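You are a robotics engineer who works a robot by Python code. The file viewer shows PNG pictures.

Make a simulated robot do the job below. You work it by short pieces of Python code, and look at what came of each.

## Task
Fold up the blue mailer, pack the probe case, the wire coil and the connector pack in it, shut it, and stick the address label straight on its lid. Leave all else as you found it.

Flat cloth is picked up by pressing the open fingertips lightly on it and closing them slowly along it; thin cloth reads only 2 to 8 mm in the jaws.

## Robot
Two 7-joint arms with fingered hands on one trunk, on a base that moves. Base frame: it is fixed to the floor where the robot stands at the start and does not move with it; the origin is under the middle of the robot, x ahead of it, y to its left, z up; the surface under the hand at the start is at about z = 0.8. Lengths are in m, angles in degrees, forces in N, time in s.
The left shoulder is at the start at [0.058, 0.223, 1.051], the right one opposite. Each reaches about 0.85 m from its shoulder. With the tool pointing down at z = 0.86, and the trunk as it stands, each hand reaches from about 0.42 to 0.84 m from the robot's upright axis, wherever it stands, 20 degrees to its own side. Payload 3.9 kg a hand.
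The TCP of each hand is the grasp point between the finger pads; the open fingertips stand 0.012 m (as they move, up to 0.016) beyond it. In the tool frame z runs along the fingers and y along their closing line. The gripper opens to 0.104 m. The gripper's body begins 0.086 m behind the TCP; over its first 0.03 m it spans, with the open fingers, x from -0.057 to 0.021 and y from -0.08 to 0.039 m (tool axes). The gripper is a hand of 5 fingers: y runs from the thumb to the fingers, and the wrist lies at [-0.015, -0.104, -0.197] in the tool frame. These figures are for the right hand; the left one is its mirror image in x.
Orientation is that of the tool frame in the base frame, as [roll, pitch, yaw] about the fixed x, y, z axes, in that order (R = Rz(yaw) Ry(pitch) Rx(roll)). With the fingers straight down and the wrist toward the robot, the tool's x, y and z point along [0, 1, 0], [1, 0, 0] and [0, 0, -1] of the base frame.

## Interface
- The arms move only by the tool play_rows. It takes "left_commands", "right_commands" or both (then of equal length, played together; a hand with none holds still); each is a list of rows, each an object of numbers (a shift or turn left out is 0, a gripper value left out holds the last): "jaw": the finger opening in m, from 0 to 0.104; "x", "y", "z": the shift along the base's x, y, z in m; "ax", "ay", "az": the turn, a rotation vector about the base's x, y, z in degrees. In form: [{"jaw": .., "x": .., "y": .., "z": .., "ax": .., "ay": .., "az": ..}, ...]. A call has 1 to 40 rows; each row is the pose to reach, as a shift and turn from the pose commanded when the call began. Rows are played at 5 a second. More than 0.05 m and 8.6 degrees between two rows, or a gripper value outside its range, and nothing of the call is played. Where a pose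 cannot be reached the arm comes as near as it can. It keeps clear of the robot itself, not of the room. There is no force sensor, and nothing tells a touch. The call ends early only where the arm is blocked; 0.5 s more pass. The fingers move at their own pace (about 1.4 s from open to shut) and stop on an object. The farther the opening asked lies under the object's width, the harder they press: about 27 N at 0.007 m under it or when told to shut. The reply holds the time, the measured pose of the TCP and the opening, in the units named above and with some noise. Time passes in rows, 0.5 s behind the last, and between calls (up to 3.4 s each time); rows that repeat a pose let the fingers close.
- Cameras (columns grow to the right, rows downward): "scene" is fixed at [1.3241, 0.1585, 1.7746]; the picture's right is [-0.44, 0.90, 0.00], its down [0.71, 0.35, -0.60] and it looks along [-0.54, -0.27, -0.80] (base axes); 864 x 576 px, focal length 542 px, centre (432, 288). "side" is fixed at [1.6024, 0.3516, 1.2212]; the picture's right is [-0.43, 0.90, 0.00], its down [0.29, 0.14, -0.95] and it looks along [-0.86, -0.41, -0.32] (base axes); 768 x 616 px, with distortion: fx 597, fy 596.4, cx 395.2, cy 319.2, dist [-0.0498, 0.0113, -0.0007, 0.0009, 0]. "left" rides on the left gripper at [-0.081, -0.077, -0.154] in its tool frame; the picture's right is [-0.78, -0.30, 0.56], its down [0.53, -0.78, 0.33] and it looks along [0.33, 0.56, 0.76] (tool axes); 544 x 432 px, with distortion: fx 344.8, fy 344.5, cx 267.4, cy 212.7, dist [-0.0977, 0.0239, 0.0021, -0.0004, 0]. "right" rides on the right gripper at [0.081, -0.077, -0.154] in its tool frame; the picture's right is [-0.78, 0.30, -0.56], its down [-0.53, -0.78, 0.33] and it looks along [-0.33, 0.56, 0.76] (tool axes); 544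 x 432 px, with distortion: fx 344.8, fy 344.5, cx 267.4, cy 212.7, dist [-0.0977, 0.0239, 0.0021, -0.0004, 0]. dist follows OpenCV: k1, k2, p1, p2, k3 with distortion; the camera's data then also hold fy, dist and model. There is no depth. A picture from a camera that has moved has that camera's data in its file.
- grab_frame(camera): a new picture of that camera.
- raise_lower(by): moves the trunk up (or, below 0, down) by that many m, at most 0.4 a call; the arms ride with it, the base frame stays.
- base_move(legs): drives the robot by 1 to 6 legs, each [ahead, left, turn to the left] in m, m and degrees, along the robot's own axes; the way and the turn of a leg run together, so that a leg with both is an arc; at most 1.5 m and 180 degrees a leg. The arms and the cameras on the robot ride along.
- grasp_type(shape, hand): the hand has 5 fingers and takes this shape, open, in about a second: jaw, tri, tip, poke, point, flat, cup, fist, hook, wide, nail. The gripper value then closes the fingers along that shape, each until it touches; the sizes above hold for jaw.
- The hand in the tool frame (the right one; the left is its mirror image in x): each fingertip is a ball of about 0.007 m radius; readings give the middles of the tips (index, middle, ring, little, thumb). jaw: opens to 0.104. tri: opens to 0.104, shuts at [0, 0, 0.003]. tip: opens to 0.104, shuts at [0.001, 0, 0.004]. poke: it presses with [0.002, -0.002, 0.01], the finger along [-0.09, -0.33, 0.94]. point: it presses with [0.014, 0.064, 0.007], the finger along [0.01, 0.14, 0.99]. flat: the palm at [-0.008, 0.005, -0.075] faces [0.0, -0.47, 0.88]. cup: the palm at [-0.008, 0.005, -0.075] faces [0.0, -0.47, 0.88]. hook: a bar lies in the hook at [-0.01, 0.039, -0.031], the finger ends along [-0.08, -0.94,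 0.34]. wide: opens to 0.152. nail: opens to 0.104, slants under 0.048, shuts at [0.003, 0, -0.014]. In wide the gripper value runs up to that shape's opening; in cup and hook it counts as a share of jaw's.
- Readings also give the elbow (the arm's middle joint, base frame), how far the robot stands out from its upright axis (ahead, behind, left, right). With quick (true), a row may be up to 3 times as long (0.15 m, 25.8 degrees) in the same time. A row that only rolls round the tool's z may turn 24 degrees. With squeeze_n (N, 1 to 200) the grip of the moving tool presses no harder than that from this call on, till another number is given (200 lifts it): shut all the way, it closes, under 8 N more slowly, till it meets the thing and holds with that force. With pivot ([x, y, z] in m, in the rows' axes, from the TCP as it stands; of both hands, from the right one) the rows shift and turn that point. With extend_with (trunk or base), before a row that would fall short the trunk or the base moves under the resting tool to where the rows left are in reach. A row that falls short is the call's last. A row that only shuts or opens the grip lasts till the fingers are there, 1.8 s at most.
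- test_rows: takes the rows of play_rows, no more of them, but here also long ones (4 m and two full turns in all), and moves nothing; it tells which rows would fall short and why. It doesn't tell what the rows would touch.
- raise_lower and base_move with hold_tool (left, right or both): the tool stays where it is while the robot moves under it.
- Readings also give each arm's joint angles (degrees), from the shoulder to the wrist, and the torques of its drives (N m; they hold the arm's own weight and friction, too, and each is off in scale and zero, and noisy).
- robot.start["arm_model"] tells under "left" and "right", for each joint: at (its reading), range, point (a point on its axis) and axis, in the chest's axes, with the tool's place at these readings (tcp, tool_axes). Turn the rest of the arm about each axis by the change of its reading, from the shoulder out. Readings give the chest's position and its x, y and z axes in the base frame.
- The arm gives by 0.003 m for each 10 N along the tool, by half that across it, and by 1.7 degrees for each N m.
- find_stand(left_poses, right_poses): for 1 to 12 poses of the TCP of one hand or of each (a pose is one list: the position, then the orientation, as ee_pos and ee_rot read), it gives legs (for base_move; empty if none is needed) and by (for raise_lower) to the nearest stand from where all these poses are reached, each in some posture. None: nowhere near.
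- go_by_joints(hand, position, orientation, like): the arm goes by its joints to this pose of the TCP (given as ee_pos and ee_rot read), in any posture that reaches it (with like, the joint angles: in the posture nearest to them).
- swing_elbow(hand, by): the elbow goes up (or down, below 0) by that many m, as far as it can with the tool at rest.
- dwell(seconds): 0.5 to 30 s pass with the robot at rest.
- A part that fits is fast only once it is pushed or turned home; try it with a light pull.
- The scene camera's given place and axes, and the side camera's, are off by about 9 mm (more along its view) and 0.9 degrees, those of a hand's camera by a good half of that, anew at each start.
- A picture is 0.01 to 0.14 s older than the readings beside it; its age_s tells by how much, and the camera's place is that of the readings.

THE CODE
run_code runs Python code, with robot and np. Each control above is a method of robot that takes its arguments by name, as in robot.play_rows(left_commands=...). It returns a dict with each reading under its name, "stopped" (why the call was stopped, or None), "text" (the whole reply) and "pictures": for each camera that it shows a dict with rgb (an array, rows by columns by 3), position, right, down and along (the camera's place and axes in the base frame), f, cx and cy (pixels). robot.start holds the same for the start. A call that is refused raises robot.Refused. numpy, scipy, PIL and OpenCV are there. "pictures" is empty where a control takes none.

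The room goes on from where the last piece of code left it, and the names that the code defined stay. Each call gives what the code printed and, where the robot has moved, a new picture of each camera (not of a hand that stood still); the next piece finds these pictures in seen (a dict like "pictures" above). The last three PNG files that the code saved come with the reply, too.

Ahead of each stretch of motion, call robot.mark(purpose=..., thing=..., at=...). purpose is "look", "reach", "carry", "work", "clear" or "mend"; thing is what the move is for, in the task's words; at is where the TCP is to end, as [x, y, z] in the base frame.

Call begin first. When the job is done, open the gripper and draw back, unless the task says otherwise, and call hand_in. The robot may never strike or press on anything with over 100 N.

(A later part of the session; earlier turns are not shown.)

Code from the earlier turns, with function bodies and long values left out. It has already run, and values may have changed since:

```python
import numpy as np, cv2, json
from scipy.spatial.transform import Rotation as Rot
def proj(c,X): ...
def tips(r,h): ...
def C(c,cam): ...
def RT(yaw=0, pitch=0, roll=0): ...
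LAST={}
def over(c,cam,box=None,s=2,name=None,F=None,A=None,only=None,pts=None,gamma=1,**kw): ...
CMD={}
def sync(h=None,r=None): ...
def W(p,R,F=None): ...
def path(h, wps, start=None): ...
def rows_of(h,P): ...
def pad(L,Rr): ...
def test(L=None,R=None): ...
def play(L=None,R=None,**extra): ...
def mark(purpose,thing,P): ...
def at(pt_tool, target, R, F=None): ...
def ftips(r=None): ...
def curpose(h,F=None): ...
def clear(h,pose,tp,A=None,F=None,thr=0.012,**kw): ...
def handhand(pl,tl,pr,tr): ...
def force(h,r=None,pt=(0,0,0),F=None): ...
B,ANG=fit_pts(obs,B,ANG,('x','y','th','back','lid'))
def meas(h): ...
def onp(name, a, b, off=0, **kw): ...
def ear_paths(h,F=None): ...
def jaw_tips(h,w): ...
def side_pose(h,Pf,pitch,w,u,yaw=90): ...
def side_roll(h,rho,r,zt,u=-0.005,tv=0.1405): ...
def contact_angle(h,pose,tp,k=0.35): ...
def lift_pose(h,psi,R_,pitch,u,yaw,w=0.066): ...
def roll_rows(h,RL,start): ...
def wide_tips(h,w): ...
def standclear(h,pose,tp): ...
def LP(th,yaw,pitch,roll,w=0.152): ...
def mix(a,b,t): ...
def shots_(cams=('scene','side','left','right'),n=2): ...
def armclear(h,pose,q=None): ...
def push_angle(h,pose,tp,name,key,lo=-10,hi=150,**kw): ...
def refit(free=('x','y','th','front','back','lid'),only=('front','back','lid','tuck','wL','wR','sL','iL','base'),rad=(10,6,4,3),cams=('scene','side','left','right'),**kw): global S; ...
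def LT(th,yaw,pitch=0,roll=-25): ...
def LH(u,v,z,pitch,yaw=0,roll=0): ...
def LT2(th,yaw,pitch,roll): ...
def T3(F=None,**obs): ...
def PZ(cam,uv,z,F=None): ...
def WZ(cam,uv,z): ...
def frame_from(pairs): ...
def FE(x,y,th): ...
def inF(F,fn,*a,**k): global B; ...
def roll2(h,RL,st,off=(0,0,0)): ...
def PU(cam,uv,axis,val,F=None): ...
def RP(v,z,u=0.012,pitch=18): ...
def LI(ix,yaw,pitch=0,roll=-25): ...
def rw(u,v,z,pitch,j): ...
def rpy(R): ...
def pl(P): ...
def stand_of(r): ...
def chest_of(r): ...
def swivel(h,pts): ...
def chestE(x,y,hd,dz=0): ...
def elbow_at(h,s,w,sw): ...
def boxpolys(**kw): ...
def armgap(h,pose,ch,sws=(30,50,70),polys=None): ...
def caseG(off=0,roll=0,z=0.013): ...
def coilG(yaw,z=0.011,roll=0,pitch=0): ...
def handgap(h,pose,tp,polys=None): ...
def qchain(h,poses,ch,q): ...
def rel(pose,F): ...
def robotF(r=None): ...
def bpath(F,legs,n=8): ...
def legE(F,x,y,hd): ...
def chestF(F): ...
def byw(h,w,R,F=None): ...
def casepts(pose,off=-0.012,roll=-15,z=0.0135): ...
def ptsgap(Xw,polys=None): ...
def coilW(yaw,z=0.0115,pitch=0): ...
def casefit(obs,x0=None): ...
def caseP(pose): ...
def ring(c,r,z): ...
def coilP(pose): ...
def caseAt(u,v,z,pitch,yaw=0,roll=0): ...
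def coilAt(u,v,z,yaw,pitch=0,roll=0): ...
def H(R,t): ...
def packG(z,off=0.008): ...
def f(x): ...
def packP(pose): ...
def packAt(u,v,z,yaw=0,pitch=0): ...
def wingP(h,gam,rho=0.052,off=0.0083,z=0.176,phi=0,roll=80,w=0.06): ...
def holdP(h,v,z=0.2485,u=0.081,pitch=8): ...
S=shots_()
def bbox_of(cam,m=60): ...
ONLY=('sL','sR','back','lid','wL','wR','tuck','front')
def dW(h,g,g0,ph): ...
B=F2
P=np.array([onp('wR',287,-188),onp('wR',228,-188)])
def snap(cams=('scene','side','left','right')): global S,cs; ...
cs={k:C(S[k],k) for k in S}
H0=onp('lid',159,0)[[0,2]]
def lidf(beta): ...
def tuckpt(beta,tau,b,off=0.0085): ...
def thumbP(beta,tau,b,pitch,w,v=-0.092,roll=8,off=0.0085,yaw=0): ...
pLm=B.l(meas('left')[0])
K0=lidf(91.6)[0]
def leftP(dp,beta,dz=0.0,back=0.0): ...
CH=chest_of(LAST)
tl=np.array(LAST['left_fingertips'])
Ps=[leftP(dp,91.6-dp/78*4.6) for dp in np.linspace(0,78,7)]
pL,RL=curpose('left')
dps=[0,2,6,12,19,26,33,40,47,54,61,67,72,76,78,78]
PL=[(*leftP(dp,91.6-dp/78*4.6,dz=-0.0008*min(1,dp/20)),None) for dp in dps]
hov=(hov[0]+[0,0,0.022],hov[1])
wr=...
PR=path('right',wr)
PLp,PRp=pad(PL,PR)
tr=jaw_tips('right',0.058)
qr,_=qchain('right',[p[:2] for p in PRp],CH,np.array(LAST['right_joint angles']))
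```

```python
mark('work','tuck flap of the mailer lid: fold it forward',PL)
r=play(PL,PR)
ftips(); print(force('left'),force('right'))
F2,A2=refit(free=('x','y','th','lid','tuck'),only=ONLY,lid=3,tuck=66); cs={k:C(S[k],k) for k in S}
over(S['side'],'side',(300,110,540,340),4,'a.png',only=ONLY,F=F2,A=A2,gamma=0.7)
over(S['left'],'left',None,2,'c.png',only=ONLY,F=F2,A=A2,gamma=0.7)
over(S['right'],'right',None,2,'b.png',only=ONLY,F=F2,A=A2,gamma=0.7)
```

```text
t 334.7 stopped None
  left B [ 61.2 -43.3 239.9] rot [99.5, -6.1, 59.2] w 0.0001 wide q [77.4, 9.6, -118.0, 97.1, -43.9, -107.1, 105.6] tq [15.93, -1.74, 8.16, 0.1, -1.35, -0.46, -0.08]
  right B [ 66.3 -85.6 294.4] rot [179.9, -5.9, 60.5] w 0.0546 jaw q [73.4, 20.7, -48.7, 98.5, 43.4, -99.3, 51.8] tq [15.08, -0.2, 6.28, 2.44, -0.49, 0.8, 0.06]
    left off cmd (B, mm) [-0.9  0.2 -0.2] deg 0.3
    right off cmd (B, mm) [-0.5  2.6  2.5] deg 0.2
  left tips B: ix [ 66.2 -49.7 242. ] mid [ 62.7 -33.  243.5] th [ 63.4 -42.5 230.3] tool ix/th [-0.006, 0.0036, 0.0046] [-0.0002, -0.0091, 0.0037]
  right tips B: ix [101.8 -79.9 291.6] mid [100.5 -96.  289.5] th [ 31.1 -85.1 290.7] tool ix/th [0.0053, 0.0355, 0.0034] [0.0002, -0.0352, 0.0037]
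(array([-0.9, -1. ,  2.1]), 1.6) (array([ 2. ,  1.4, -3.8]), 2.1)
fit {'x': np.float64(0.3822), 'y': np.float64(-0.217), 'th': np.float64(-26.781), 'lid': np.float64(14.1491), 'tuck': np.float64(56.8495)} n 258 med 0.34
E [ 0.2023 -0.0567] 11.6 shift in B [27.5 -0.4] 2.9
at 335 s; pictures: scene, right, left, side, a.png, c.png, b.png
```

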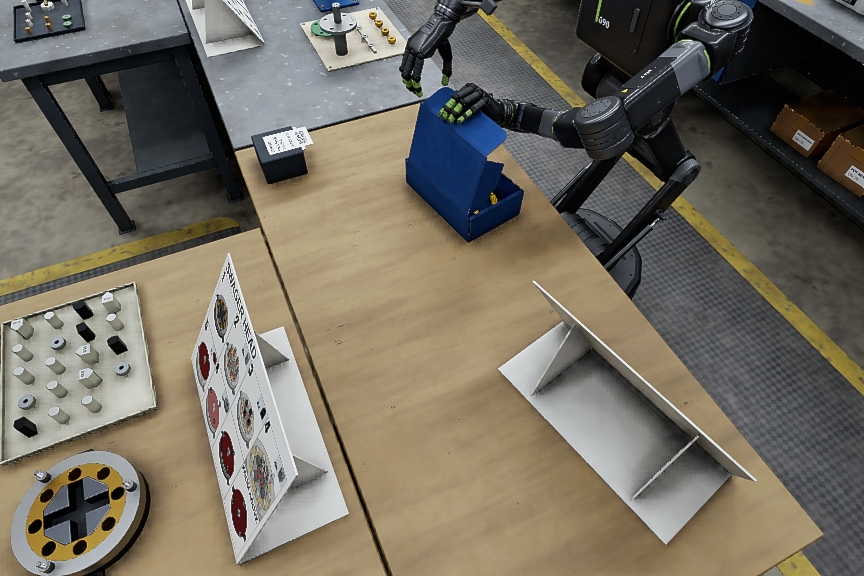

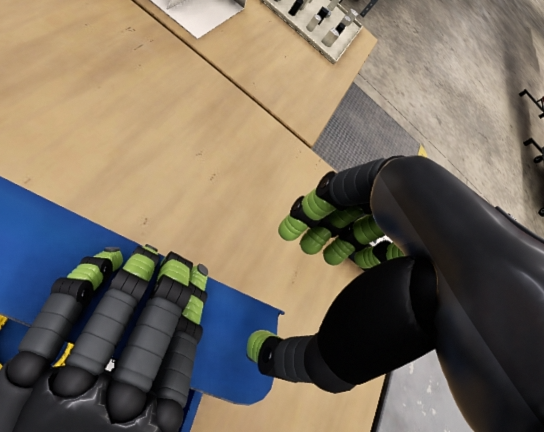

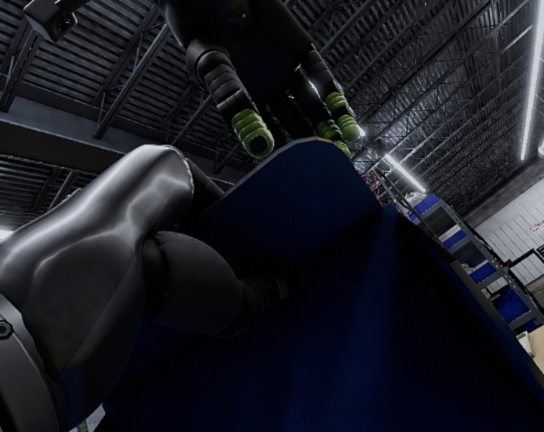

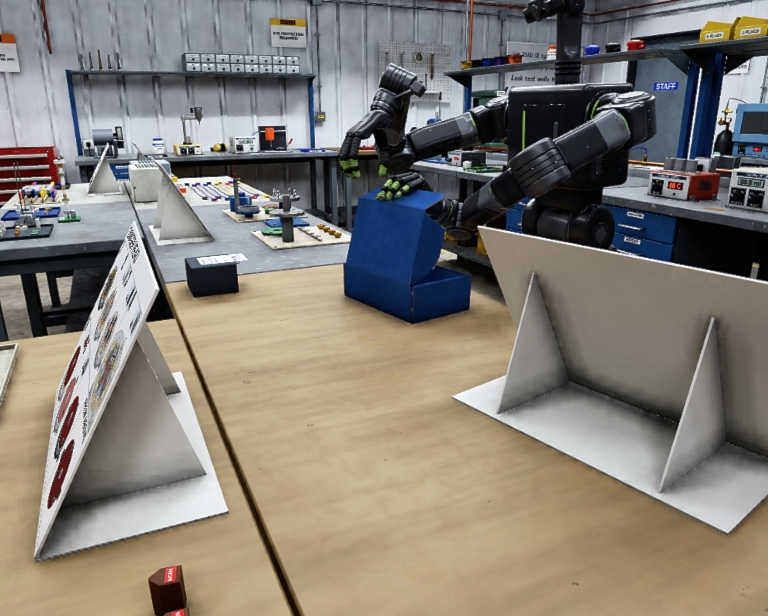

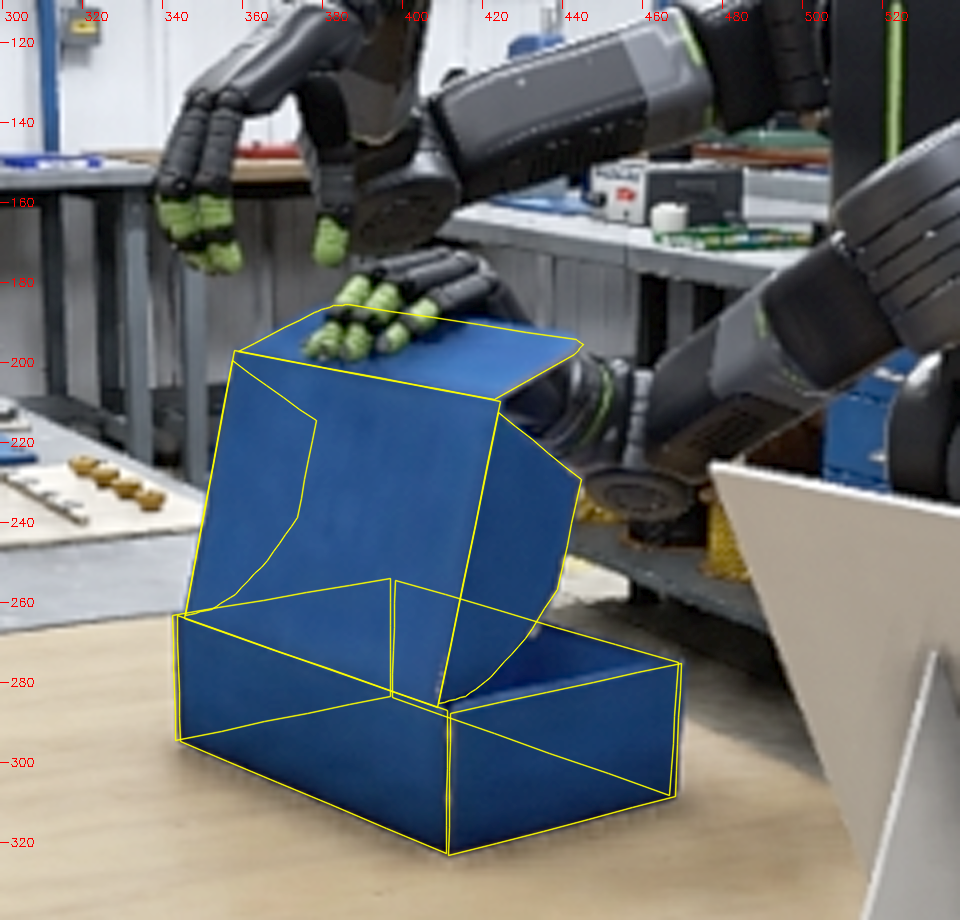

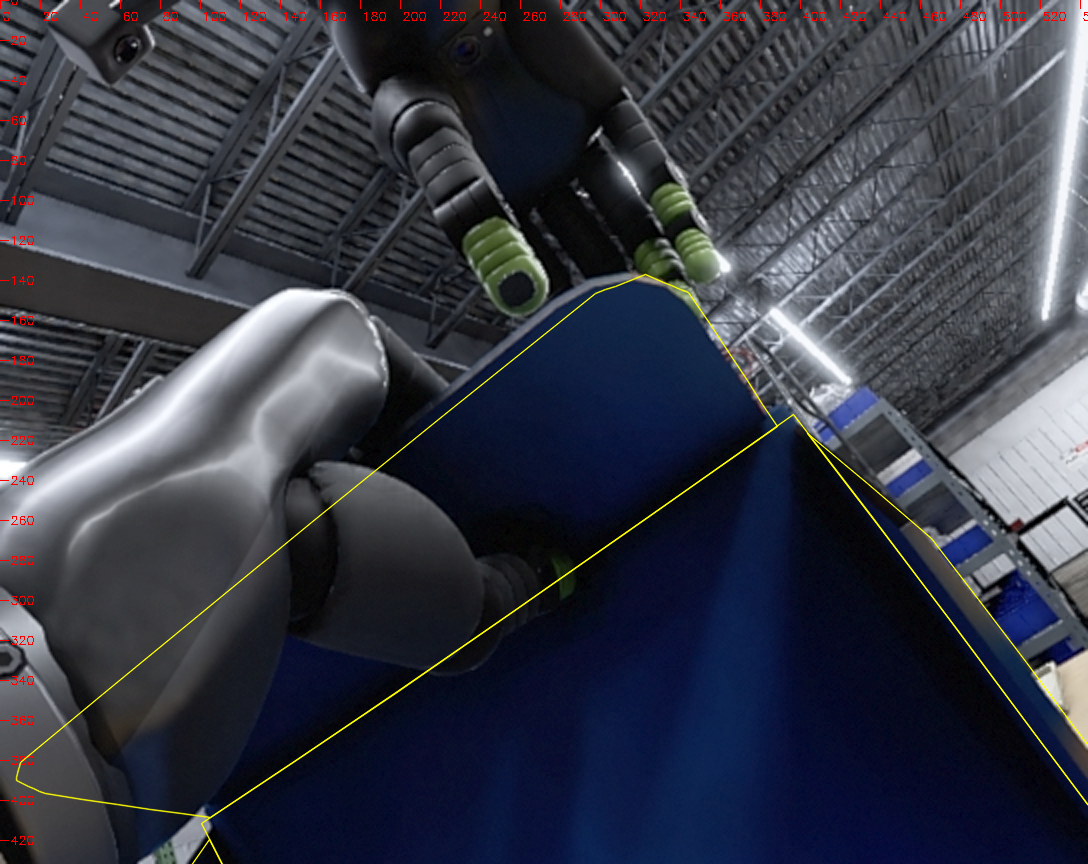

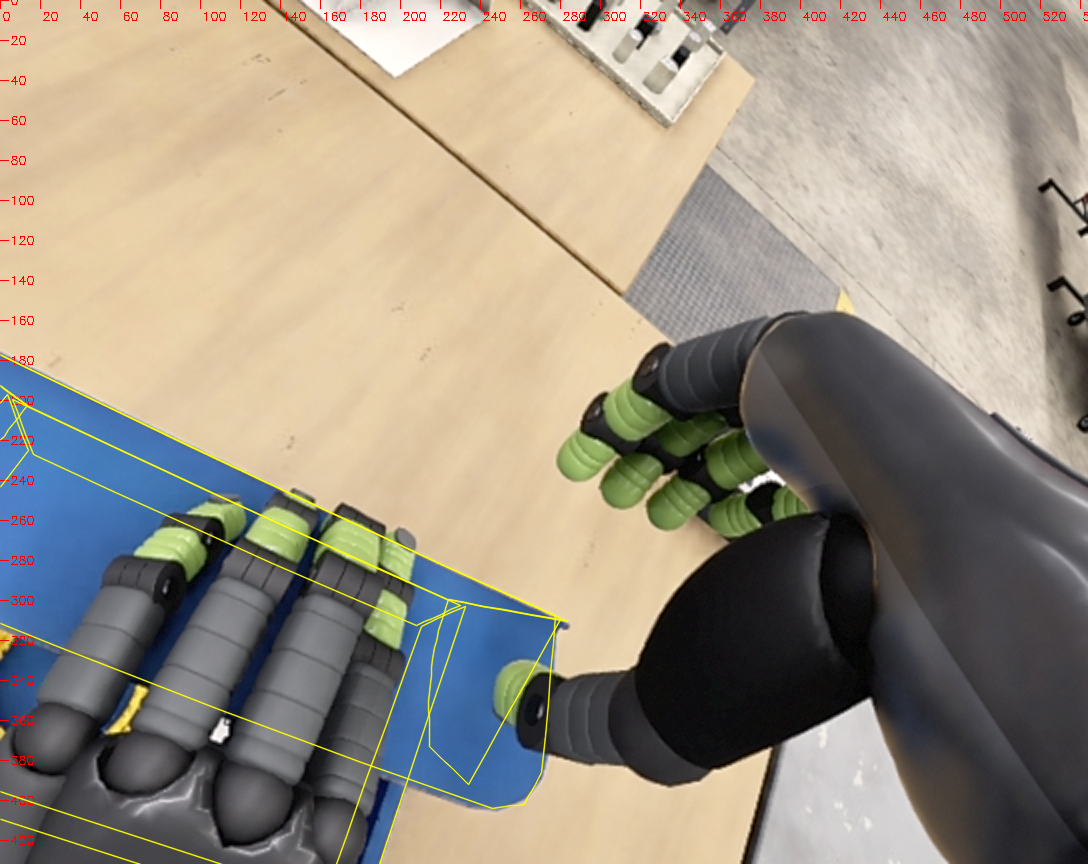

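```python
B=F2; ANG.update(lid=14.1,tuck=56)
sync('right'); CH=chest_of(LAST); ftips()
print('K',np.round(lidf(76)[0]*1000,1))
pLc,RLc=curpose('left')
def fingergap(pose,w,beta):
    X=B.l(pose[0]+jaw_tips('right',w)@pose[1].T); K_,d,n=lidf(beta); D=X[:,[0,2]]-K_
    return np.round(D[:3]@n*1000,1),np.round(-D[:3]@d*1000),np.round(X[:,1]*1000)
VR=-0.086; RO=4; YW=2
st=[(76,56,.053,-2,.055,.016),(76,56,.053,-3,.055,.0085),(76,64,.052,-4,.055,.008),(76,72,.051,-5,.055,.0075)]
st2=[(76.5,81,.050,-6,.055,.007),(77,90,.049,-7,.051,.007),(77,99,.048,-8,.051,.007),(77,108,.047,-8,.047,.007),(77,116,.046,-8,.043,.0065),(77,122,.045,-8,.039,.0065),(77,126,.045,-8,.039,.0065)]
def mk(s): return (*thumbP(s[0],s[1],s[2],s[3],s[4],v=VR,roll=RO,off=s[5],yaw=YW),s[4])
for s in st+st2:
    p=mk(s); tr=jaw_tips('right',s[4])
    print(s,np.round(B.l(p[0])*1000),fingergap(p,s[4],s[0]),clear('right',p,tr,lid=90-s[0],tuck=s[1],thr=0.006),handhand(meas('left'),jaw_tips('left',0.03),p,tr),qchain('right',[p],CH,np.array(LAST['right_joint angles']))[0])
```

```text
left tips B: ix [ 36.2 -51.2 242. ] mid [ 33.6 -34.3 243.5] th [ 33.8 -43.9 230.3] tool ix/th [-0.006, 0.0036, 0.0046] [-0.0002, -0.0091, 0.0037]
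  right tips B: ix [ 70.3 -83.2 291.6] mid [ 68.2 -99.2 289.5] th [ -0.6 -84.8 290.7] tool ix/th [0.0053, 0.0355, 0.0034] [0.0002, -0.0352, 0.0037]
K [ 42.5 233.8]
(76, 56, 0.053, -2, 0.055, 0.016) [ 34. -85. 268.] (array([31.8, 32.6, 34.6]), array([-23., -22., -24.]), array([ -77.,  -94., -110., -127.,  -86.]))  Lix-Rth:14 [(0, 28, 69)]
(76, 56, 0.053, -3, 0.055, 0.0085) [ 32. -85. 261.] (array([27.3, 28. , 30.1]), array([-16., -14., -17.]), array([ -77.,  -94., -110., -127.,  -86.])) tuck:thT:-1 Lix-Rth:15 [(0, 28, 69)]
(76, 64, 0.052, -4, 0.055, 0.008) [ 29. -85. 253.] (array([22.9, 23.6, 25.8]), array([-8., -7., -9.]), array([ -77.,  -94., -110., -127.,  -86.])) tuck:thT:-1 Lix-Rth:15 [(0, 28, 69)]
(76, 72, 0.051, -5, 0.055, 0.0075) [ 28. -85. 245.] (array([19.5, 20.3, 22.5]), array([ 0.,  2., -0.]), array([ -77.,  -94., -110., -127.,  -86.])) tuck:thT:-2 Lix-Rth:15 [(0, 28, 69)]
(76.5, 81, 0.05, -6, 0.055, 0.007) [ 29. -85. 236.] (array([17.2, 17.9, 20.2]), array([ 9., 10.,  8.]), array([ -77.,  -94., -110., -127.,  -86.])) tuck:thT:-2 Lix-Rth:14 [(0, 28, 68)]
(77, 90, 0.049, -7, 0.051, 0.007) [ 30. -85. 229.] (array([12.6, 13.4, 15.7]), array([16., 17., 15.]), array([ -77.,  -94., -110., -127.,  -86.])) lid:ixT:4 tuck:thT:-2 Lix-Rth:14 [(0, 28, 68)]
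(77, 99, 0.048, -8, 0.051, 0.007) [ 32. -85. 221.] (array([12.7, 13.5, 15.9]), array([25., 26., 24.]), array([ -77.,  -94., -110., -127.,  -86.])) lid:ixT:4 tuck:thT:-2 Lix-Rth:14 [(0, 28, 68)]
(77, 108, 0.047, -8, 0.047, 0.007) [ 33. -85. 215.] (array([10.6, 11.4, 13.8]), array([31., 32., 30.]), array([ -77.,  -94., -110., -127.,  -86.])) lid:ixT:2 tuck:thT:-2 Lix-Rth:15 [(0, 29, 67)]
(77, 116, 0.046, -8, 0.043, 0.0065) [ 35. -85. 209.] (array([ 9.5, 10.3, 12.7]), array([36., 37., 35.]), array([ -77.,  -94., -110., -127.,  -86.])) lid:ixT:1 tuck:thT:-3 Lix-Rth:14 [(0, 29, 67)]
(77, 122, 0.045, -8, 0.039, 0.0065) [ 37. -85. 206.] (array([ 8.4,  9.1, 11.6]), array([38., 39., 37.]), array([ -77.,  -95., -110., -127.,  -86.])) lid:ixT:-0 tuck:thT:-3 Lix-Rth:14 [(0, 29, 66)]
(77, 126, 0.045, -8, 0.039, 0.0065) [ 39. -85. 204.] (array([ 9.7, 10.5, 12.9]), array([41., 42., 40.]), array([ -77.,  -95., -110., -127.,  -86.])) lid:ixT:1 tuck:thT:-3 Lix-Rth:13 [(0, 30, 66)]
at 335 s; pictures: none, as the robot has not moved
```

```python
PR=[(*mix(CMD['right'],mk(st[0])[:2],0.55),None)]+[(*mk(s)[:2],None) for s in st]
PR+= [PR[-1]]*2
cL=CMD['left']; zt=cL[1][:,2]
PL=[(cL[0],cL[1],None)]*6+[(cL[0],cL[1],0.03)]*3
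Rr=B.R@Rot.from_euler('y',4,degrees=True).as_matrix()@B.R.T@cL[1]
PL+=[(cL[0]-zt*0.022,cL[1],None),(cL[0]-zt*0.05,cL[1],None),(cL[0]-zt*0.078+B.R@[0,0.004,0],*mix((cL[0],cL[1]),(cL[0],Rr),0.5)[1:],None),(cL[0]-zt*0.102+B.R@[0,0.014,0],Rr,None)]
tl=jaw_tips('left',0.03)
print(qchain('left',[p[:2] for p in PL[8:]],CH,np.array(LAST['left_joint angles']))[0])
for p in PL[8:]: print(np.round(B.l(p[0])*1000),clear('left',p,tl,tuck=72,thr=0.01),handhand(p,tl,PR[-1],jaw_tips('right',0.055)),armgap('left',p,CH))
_=test(PL,PR)
```

```text
[(0, 30, 67), (0, 36, 53), (0, 36, 44), (0, 34, 36), (0, 28, 30)]
[ 32. -45. 240.] lid:thT:5 tuck:th:5 Lix-Rth:15 (463, 298, 82, 112)
[ 11. -44. 244.] tuck:thT:6 Lix-Rth:16 (448, 298, 100, 117)
[-17. -42. 248.] tuck:thT:4 Lix-Rth:20 (429, 297, 125, 126)
[-44. -37. 253.] tuck:thT:9 LixT-Rth:34 (403, 297, 147, 128)
[-68. -25. 256.]  LixT-Rth:57 (377, 296, 160, 130)
test 13 rows: every row is in reach
left fingertips at the last pose, as now bent (base frame): [[0.309, -0.215, 1.059], [0.316, -0.199, 1.06], [0.323, -0.184, 1.06], [0.32, -0.165, 1.065], [0.31, -0.207, 1.047]]
right fingertips at the last pose, as now bent (base frame): [[0.402, -0.316, 1.036], [0.395, -0.331, 1.034], [0.388, -0.347, 1.037], [0.385, -0.361, 1.048], [0.336, -0.292, 1.042]]
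at 335 s; pictures: scene, side
```

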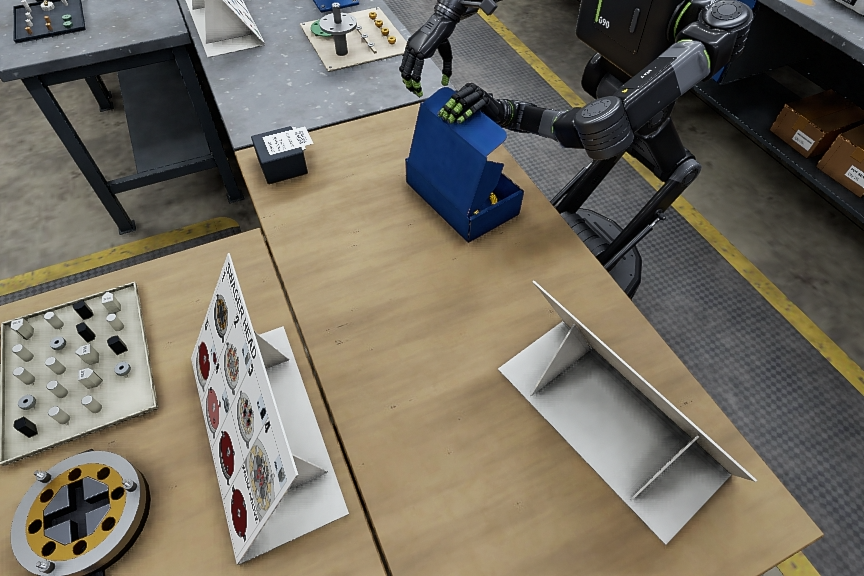

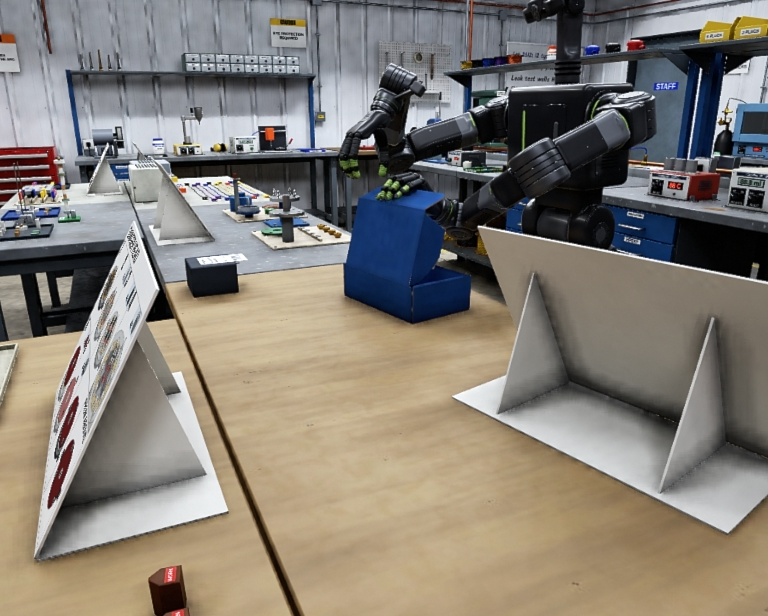

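```python
PL=PL[:9]+[(p[0]-[0,0,0.004],p[1],p[2]) for p in PL[9:]]
mark('work','tuck flap: the right thumb takes it over, the left hand lets go',PR)
r=play(PL,PR)
ftips(); print(force('left'),force('right'))
F2,A2=refit(free=('x','y','th','lid','tuck'),only=ONLY,tuck=70); cs={k:C(S[k],k) for k in S}
over(S['side'],'side',(300,110,540,340),4,'a.png',only=ONLY,F=F2,A=A2,gamma=0.7)
over(S['left'],'left',None,2,'c.png',only=ONLY,F=F2,A=A2,gamma=0.7)
over(S['right'],'right',None,2,'b.png',only=ONLY,F=F2,A=A2,gamma=0.7)
```

```text
t 339.5 stopped None
  left B [-69.5 -23.8 252.1] rot [103.0, -5.5, 59.2] w 0.0281 wide q [59.3, 15.5, -103.9, 116.0, -63.1, -106.8, 81.4] tq [11.85, -1.58, 7.07, 2.85, -0.97, -0.04, -0.21]
  right B [ 26.8 -86.4 244.4] rot [-175.4, -4.0, 65.6] w 0.0541 jaw q [69.4, 21.1, -50.7, 96.5, 45.2, -96.5, 46.0] tq [13.53, 0.64, 5.57, 2.57, -0.46, 0.71, 0.06]
    left off cmd (B, mm) [-1.4  1.7 -0.3] deg 0.5
    right off cmd (B, mm) [-1.3 -1.8 -0.1] deg 0.5
  left tips B: ix [-61.4 -32.1 271.4] mid [-59.4 -15.1 273.3] th [-71.1 -21.7 229.2] tool ix/th [-0.0059, 0.0214, 0.0039] [-0.0003, -0.0228, 0.0034]
  right tips B: ix [ 61.6 -79.2 238.5] mid [ 61.  -95.4 237. ] th [ -8.6 -87.6 243.6] tool ix/th [0.0053, 0.0355, 0.0034] [0.0002, -0.0352, 0.0037]
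(array([-0.7, -0.1,  0.5]), 1.0) (array([ 2.8,  1.2, -6.8]), 2.2)
fit {'x': np.float64(0.384), 'y': np.float64(-0.218), 'th': np.float64(-27.7056), 'lid': np.float64(14.8946), 'tuck': np.float64(73.712)} n 328 med 0.32
E [ 0.2044 -0.0564] 10.6 shift in B [ 2.1 -0.1] -0.9
at 340 s; pictures: scene, right, left, side, a.png, c.png, b.png
```

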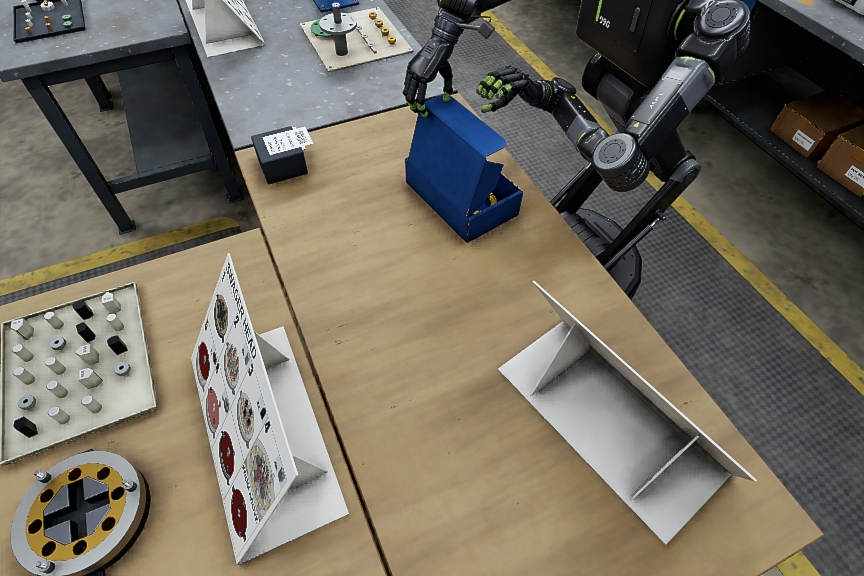

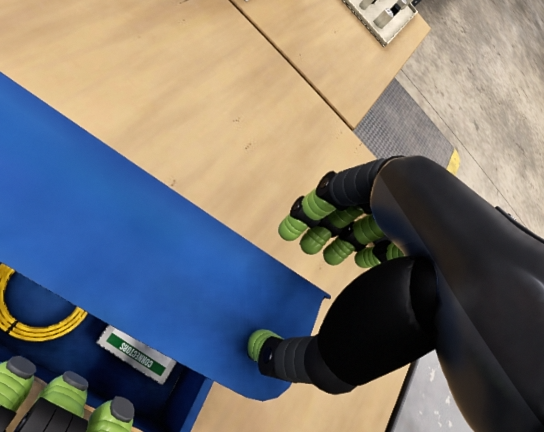

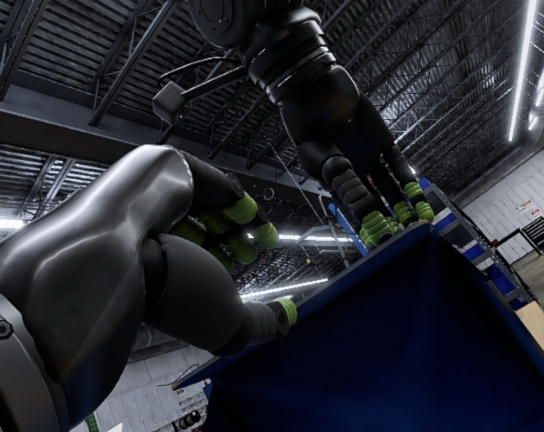

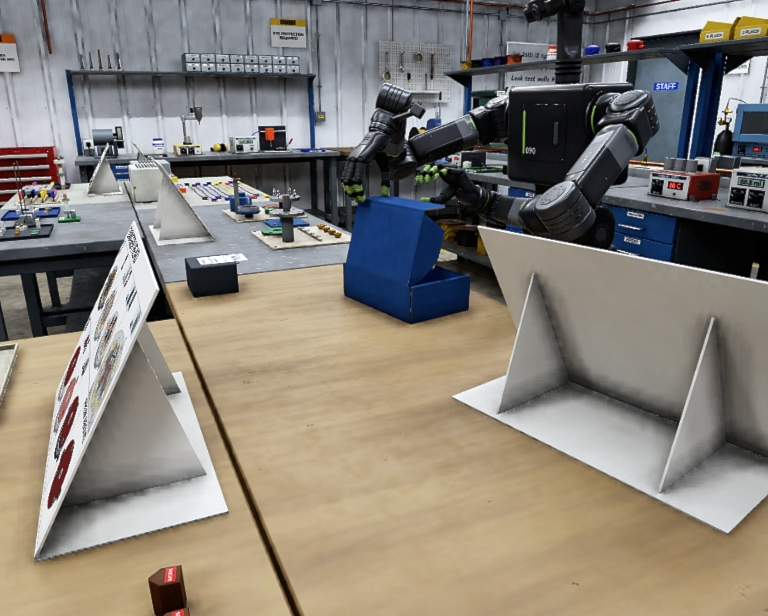

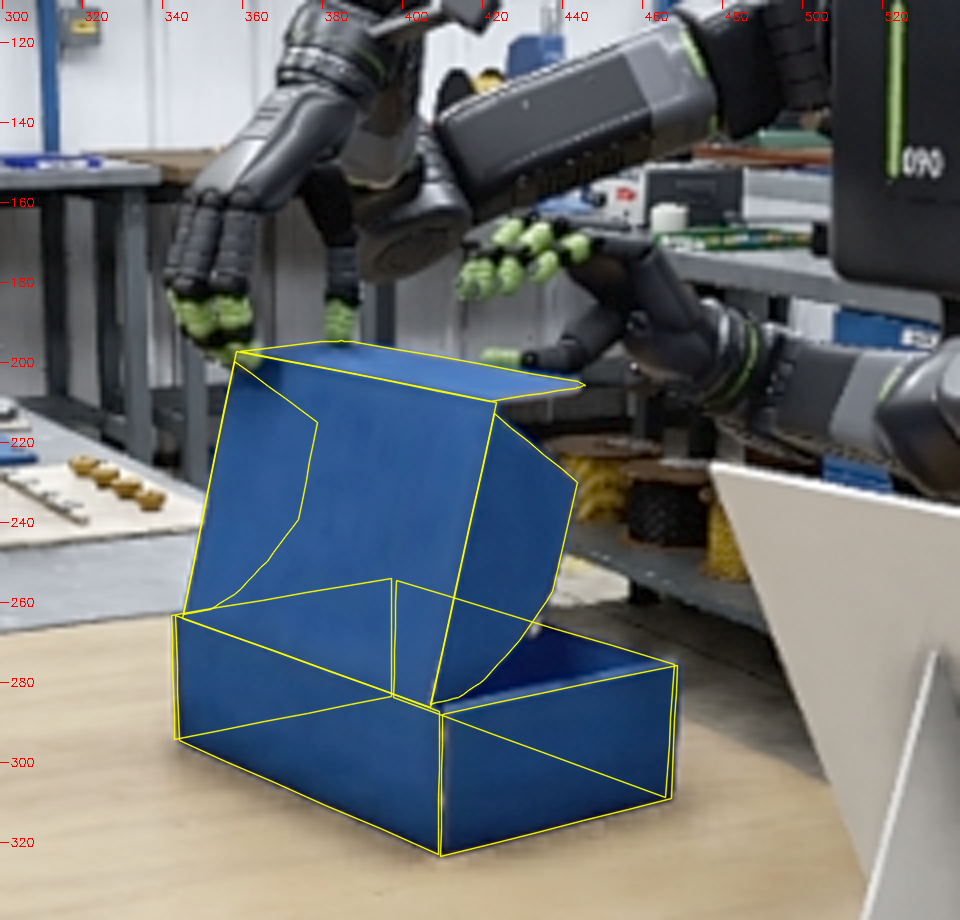

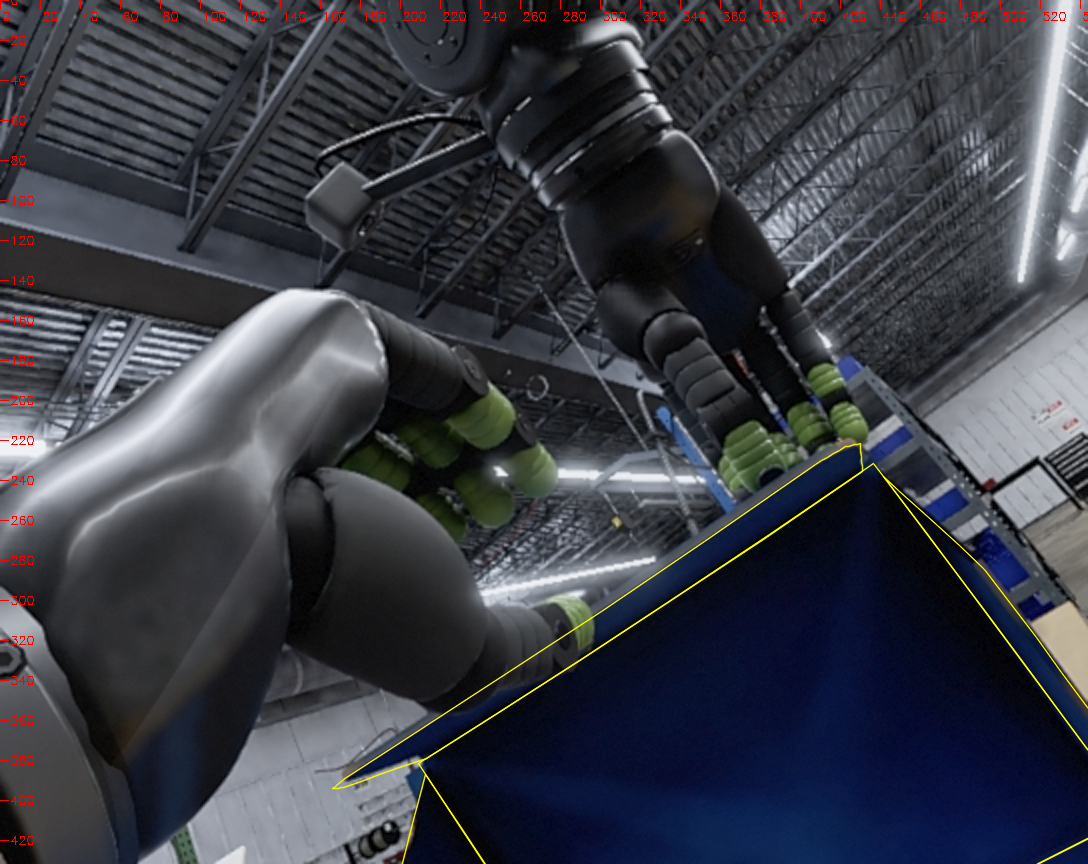

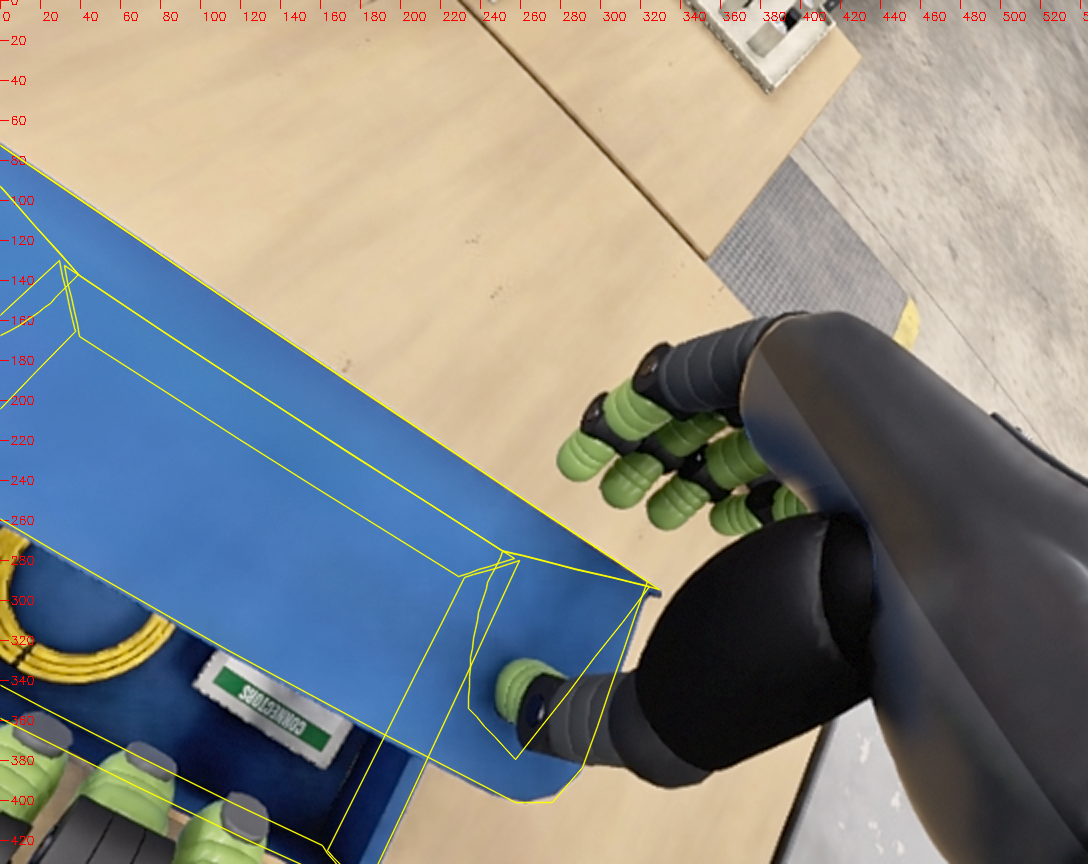

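```python
B=F2; ANG.update(lid=14.9,tuck=73.7); CH=chest_of(LAST); sync()
def tuckco(beta,tau,X):
    K_,d,n=lidf(beta); t_=np.radians(tau); tv=np.cos(t_)*d-np.sin(t_)*n; m=np.sin(t_)*d+np.cos(t_)*n
    D=np.array(X)[[0,2]]-K_; return D@tv,D@m
th=B.l(tips(LAST,'right'))[4]; print(np.round(th*1000,1),np.round(np.array(tuckco(75.1,73.7,th))*1000,1))
p,R=curpose('right'); print(np.round(R,3))
VR=th[1]; YW=2.8
st2=[(74.5,82,.0505,-7,.055,.0085),(73.5,91,.0495,-9,.055,.0085),(72.5,99,.0485,-10,.051,.0085),(71,107,.0475,-11,.051,.008),(70,113,.0465,-11,.047,.008)]
for s in st2:
    p=mk(s); tr=jaw_tips('right',s[4])
    print(s,np.round(B.l(p[0])*1000),fingergap(p,s[4],s[0]),clear('right',p,tr,lid=90-s[0],tuck=s[1],thr=0.006),qchain('right',[p],CH,np.array(LAST['right_joint angles']))[0])
def camview(h,pose,X):
    c=dict(cs[h]); pm,Rm=meas(h); 
    T=pose[1]@Rm.T
    c['position']=pose[0]+T@(np.array(c['position'])-pm)
    for k in('right','down','along'): c[k]=T@np.array(c[k])
    return np.round(proj(c,X))
KP=B.w(np.array([[-0.083,0.12,0.079],[-0.083,0,0.079],[-0.083,-0.12,0.079],[0.08,0.125,0.079],[-0.06,0.12,0.15]]))
for pk in (W([0.03,0.225,0.19],RT(-45,15,0)),W([0.0,0.225,0.18],RT(-70,10,0)),W([0.02,0.21,0.17],RT(-60,5,-15)),W([0.0,0.21,0.18],RT(-40,10,-30))):
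    print(camview('left',pk,KP).tolist(),qchain('left',[pk],CH,np.array(LAST['left_joint angles']))[0],armgap('left',pk,CH))
```

```text
[ -9.2 -87.7 243.6] [49.6  9.2]
[[-0.058  0.995 -0.084]
 [ 0.996  0.063  0.065]
 [ 0.07  -0.08  -0.994]]
(74.5, 82, 0.0505, -7, 0.055, 0.0085) [ 23. -86. 233.] (array([15.2, 16.1, 18.7]), array([12., 13., 11.]), array([ -78.,  -95., -110., -127.,  -88.])) tuck:thT:-1 [(0, 28, 68)]
(73.5, 91, 0.0495, -9, 0.055, 0.0085) [ 22. -86. 222.] (array([12.8, 13.7, 16.5]), array([23., 24., 23.]), array([ -77.,  -95., -110., -127.,  -88.])) lid:ixT:4 tuck:thT:-1 [(0, 28, 68)]
(72.5, 99, 0.0485, -10, 0.051, 0.0085) [ 20. -86. 214.] (array([ 8.7,  9.6, 12.5]), array([30., 31., 30.]), array([ -77.,  -95., -110., -127.,  -88.])) lid:ixT:-0 tuck:thT:-1 [(0, 28, 68)]
(71, 107, 0.0475, -11, 0.051, 0.008) [ 20. -86. 205.] (array([ 8.7,  9.6, 12.6]), array([40., 41., 39.]), array([ -77.,  -95., -110., -127.,  -88.])) lid:ixT:0 tuck:thT:-1 [(0, 28, 68)]
(70, 113, 0.0465, -11, 0.047, 0.008) [ 19. -86. 200.] (array([ 6.5,  7.4, 10.4]), array([43., 44., 43.]), array([ -78.,  -95., -110., -127.,  -88.])) lid:ixT:-2 tuck:thT:-1 wR:ringT:5 [(0, 28, 68)]
[[569.0, 239.0], [593.0, 100.0], [608.0, 1.0], [352.0, 218.0], [510.0, 169.0]] [(0, 35, 100)] (414, 240, 212, 181)
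[[438.0, 179.0], [414.0, 83.0], [398.0, 21.0], [271.0, 231.0], [376.0, 133.0]] [(0, 18, 110)] (449, 207, 223, 180)
[[457.0, 225.0], [452.0, 116.0], [447.0, 42.0], [264.0, 223.0], [426.0, 167.0]] [(0, 14, 118)] (494, 169, 204, 176)
[[434.0, 314.0], [480.0, 218.0], [510.0, 152.0], [270.0, 231.0], [426.0, 247.0]] [(0, 8, 117)] (451, 195, 226, 183)
at 340 s; pictures: none, as the robot has not moved
```

```python
st2=[(74.8,78,.0493,-6,.055,.009),(74.3,84,.049,-7.5,.055,.009),(73.5,91,.048,-9,.055,.009),(72.5,98,.047,-10,.051,.009),(71.5,104,.0463,-11,.051,.0085),(70.6,109,.0455,-11,.047,.0085),(70,113,.045,-11,.047,.0085)]
PR=[mk(s) for s in st2]
PARK=W([0.005,0.215,0.185],RT(-52,16,-10))
wl=[(W([-0.095,0.075,0.245],RT(-18,60,-4)),0.05,0.035),(W([-0.065,0.175,0.22],RT(-36,38,-8)),None,0.035),(PARK,None,0.028)]
PL=path('left',wl); print(len(PL))
PLp,PRp=pad(PL,PR); tl=jaw_tips('left',0.05)
ql,_=qchain('left',[p[:2] for p in PLp],CH,np.array(LAST['left_joint angles']))
for i,(a,b) in enumerate(zip(PLp,PRp)):
    s=st2[min(i,len(st2)-1)]
    print(i,np.round(B.l(a[0])*1000),ql[i],clear('left',a,tl,thr=0.03,lid=90-s[0],tuck=s[1]),'||',handhand(a,tl,b,jaw_tips('right',s[4])),armgap('left',a,CH,sws=(20,40,60,80)))
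print(camview('left',PARK,KP).tolist())
_=test(PL,PR)
```

```text
13
0 [-77.   0. 250.] (0, 21, 48)  || LixT-Rth:80 (344, 292, 177, 148)
1 [-83.  25. 249.] (0, 13, 43)  || Lmid-Rcam:92 (309, 292, 198, 162)
2 [-89.  50. 247.] (0, 7, 44)  || Lmid-Rcam:103 (278, 304, 218, 182)
3 [-95.  75. 245.] (0, 2, 50)  || Lix-Rcam:115 (252, 331, 227, 210)
4 [-89.  95. 240.] (1, 0, 59)  || Lix-Rcam:124 (242, 364, 224, 235)
5 [-83. 115. 235.] (3, 0, 69)  || Lix-Rcam:134 (240, 398, 224, 237)
6 [-77. 135. 230.] (0, 1, 78)  || Lix-Rcam:148 (246, 399, 226, 236)
7 [-71. 155. 225.] (0, 4, 85)  || Lix-Rcam:164 (260, 376, 230, 231)
8 [-65. 175. 220.] (0, 8, 90)  || Lix-Rcam:181 (280, 352, 237, 225)
9 [-47. 185. 211.] (0, 15, 91)  || Lix-Rcam:190 (314, 321, 230, 209)
10 [-30. 195. 202.] (0, 22, 92)  || Lix-Rcam:201 (351, 288, 226, 191)
11 [-12. 205. 194.] (0, 31, 90)  || Lix-Rcam:213 (390, 254, 223, 174)
12 [  5. 215. 185.] (0, 41, 86)  || Lix-Rcam:226 (430, 220, 222, 163)
[[483.0, 259.0], [500.0, 147.0], [509.0, 72.0], [297.0, 239.0], [437.0, 193.0]]
test 13 rows: every row is in reach
left fingertips at the last pose, as now bent (base frame): [[0.486, -0.053, 0.989], [0.502, -0.05, 0.986], [0.518, -0.046, 0.987], [0.536, -0.042, 0.997], [0.482, -0.01, 0.976]]
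right fingertips at the last pose, as now bent (base frame): [[0.396, -0.312, 0.989], [0.389, -0.327, 0.987], [0.382, -0.343, 0.99], [0.379, -0.358, 1.001], [0.331, -0.289, 1.003]]
at 340 s; pictures: scene, side
```

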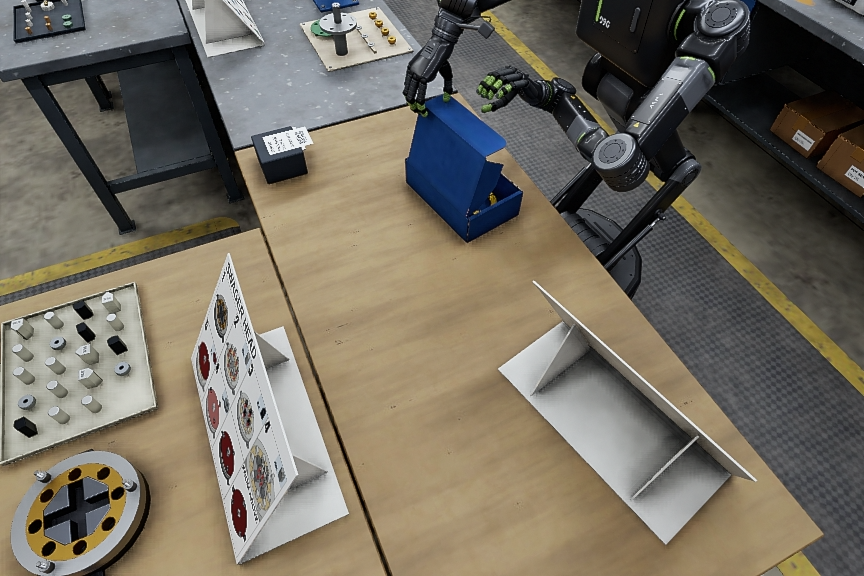

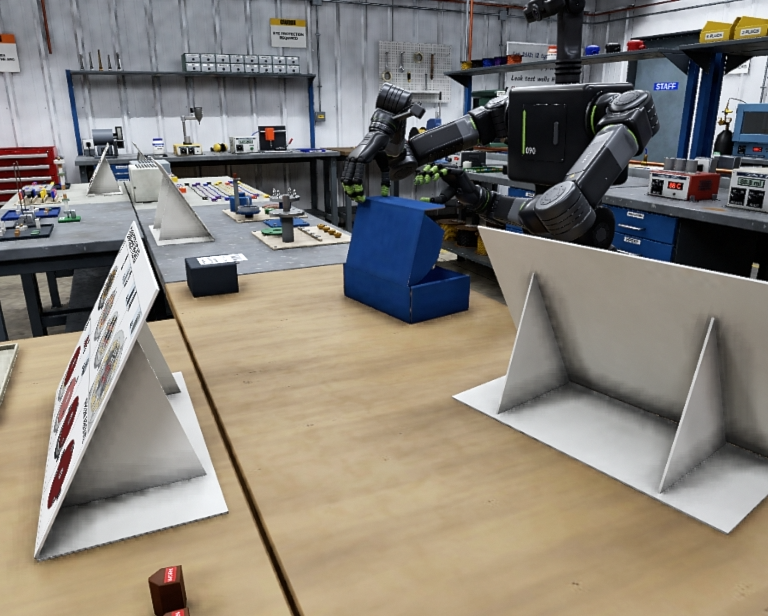

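```python
wl=[(W([-0.072,0.020,0.250],RT(-12,48,-3)),0.04,0.035,7.8),(W([-0.055,0.130,0.225],RT(-30,20,-7)),0.05,0.035,7.8),(PARK,None,0.03)]
PL=path('left',wl); print(len(PL))
PLp,PRp=pad(PL,PR); tl=jaw_tips('left',0.05)
ql,_=qchain('left',[p[:2] for p in PLp],CH,np.array(LAST['left_joint angles']))
for i,(a,b) in enumerate(zip(PLp,PRp)):
    s=st2[min(max(i-1,0),len(st2)-1)]
    print(i,np.round(B.l(a[0])*1000),ql[i],clear('left',a,tl,thr=0.03,lid=90-s[0],tuck=s[1]),'||',handhand(a,tl,b,jaw_tips('right',s[4])),armgap('left',a,CH,sws=(20,40,60,80)))
r=robot.test_rows(left_commands=rows_of('left',PLp),right_commands=rows_of('right',PRp)); print(r['text'][:60])
```

```text
14
0 [-71. -16. 252.] (0, 23, 44)  || LixT-Rth:64 (357, 294, 164, 137)
1 [-71.  -7. 251.] (0, 19, 35)  || LixT-Rth:70 (334, 292, 171, 139)
2 [-72.   2. 251.] (0, 14, 30)  || Lmid-Rcam:69 (314, 291, 178, 141)
3 [-72.  11. 250.] (0, 11, 26)  || Lmid-Rcam:64 (296, 291, 185, 142)
4 [-72.  20. 250.] (0, 8, 23)  || Lmid-Rcam:63 (282, 292, 192, 144)
5 [-69.  42. 245.] (0, 4, 25)  || Lix-Rcam:69 (266, 302, 199, 155)
6 [-65.  64. 240.] (0, 3, 30)  || Lix-Rcam:80 (258, 318, 193, 166)
7 [-62.  86. 235.] (0, 3, 36)  || Lix-Rcam:95 (261, 333, 191, 167)
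8 [-58. 108. 230.] (0, 6, 43)  || Lix-Rcam:112 (272, 338, 191, 163)
9 [-55. 130. 225.] (0, 9, 50) tuck:midT:27 || Lix-Rcam:131 (290, 340, 194, 159)
10 [-40. 151. 215.] (0, 16, 55) lid:mid:24 tuck:ixT:20 wL:ixT:22 || Lix-Rcam:154 (320, 340, 193, 163)
11 [-25. 173. 205.] (0, 23, 59) lid:mid:28 tuck:ixT:25 wL:ixT:23 || Lix-Rcam:177 (354, 300, 198, 164)
12 [-10. 194. 195.] (0, 31, 61)  || Lix-Rcam:202 (391, 259, 208, 164)
13 [  5. 215. 185.] (0, 41, 61)  || Lix-Rcam:226 (430, 220, 222, 163)
every row is in reach
left fingertips at the last pose, as n
at 340 s; pictures: scene, side
```

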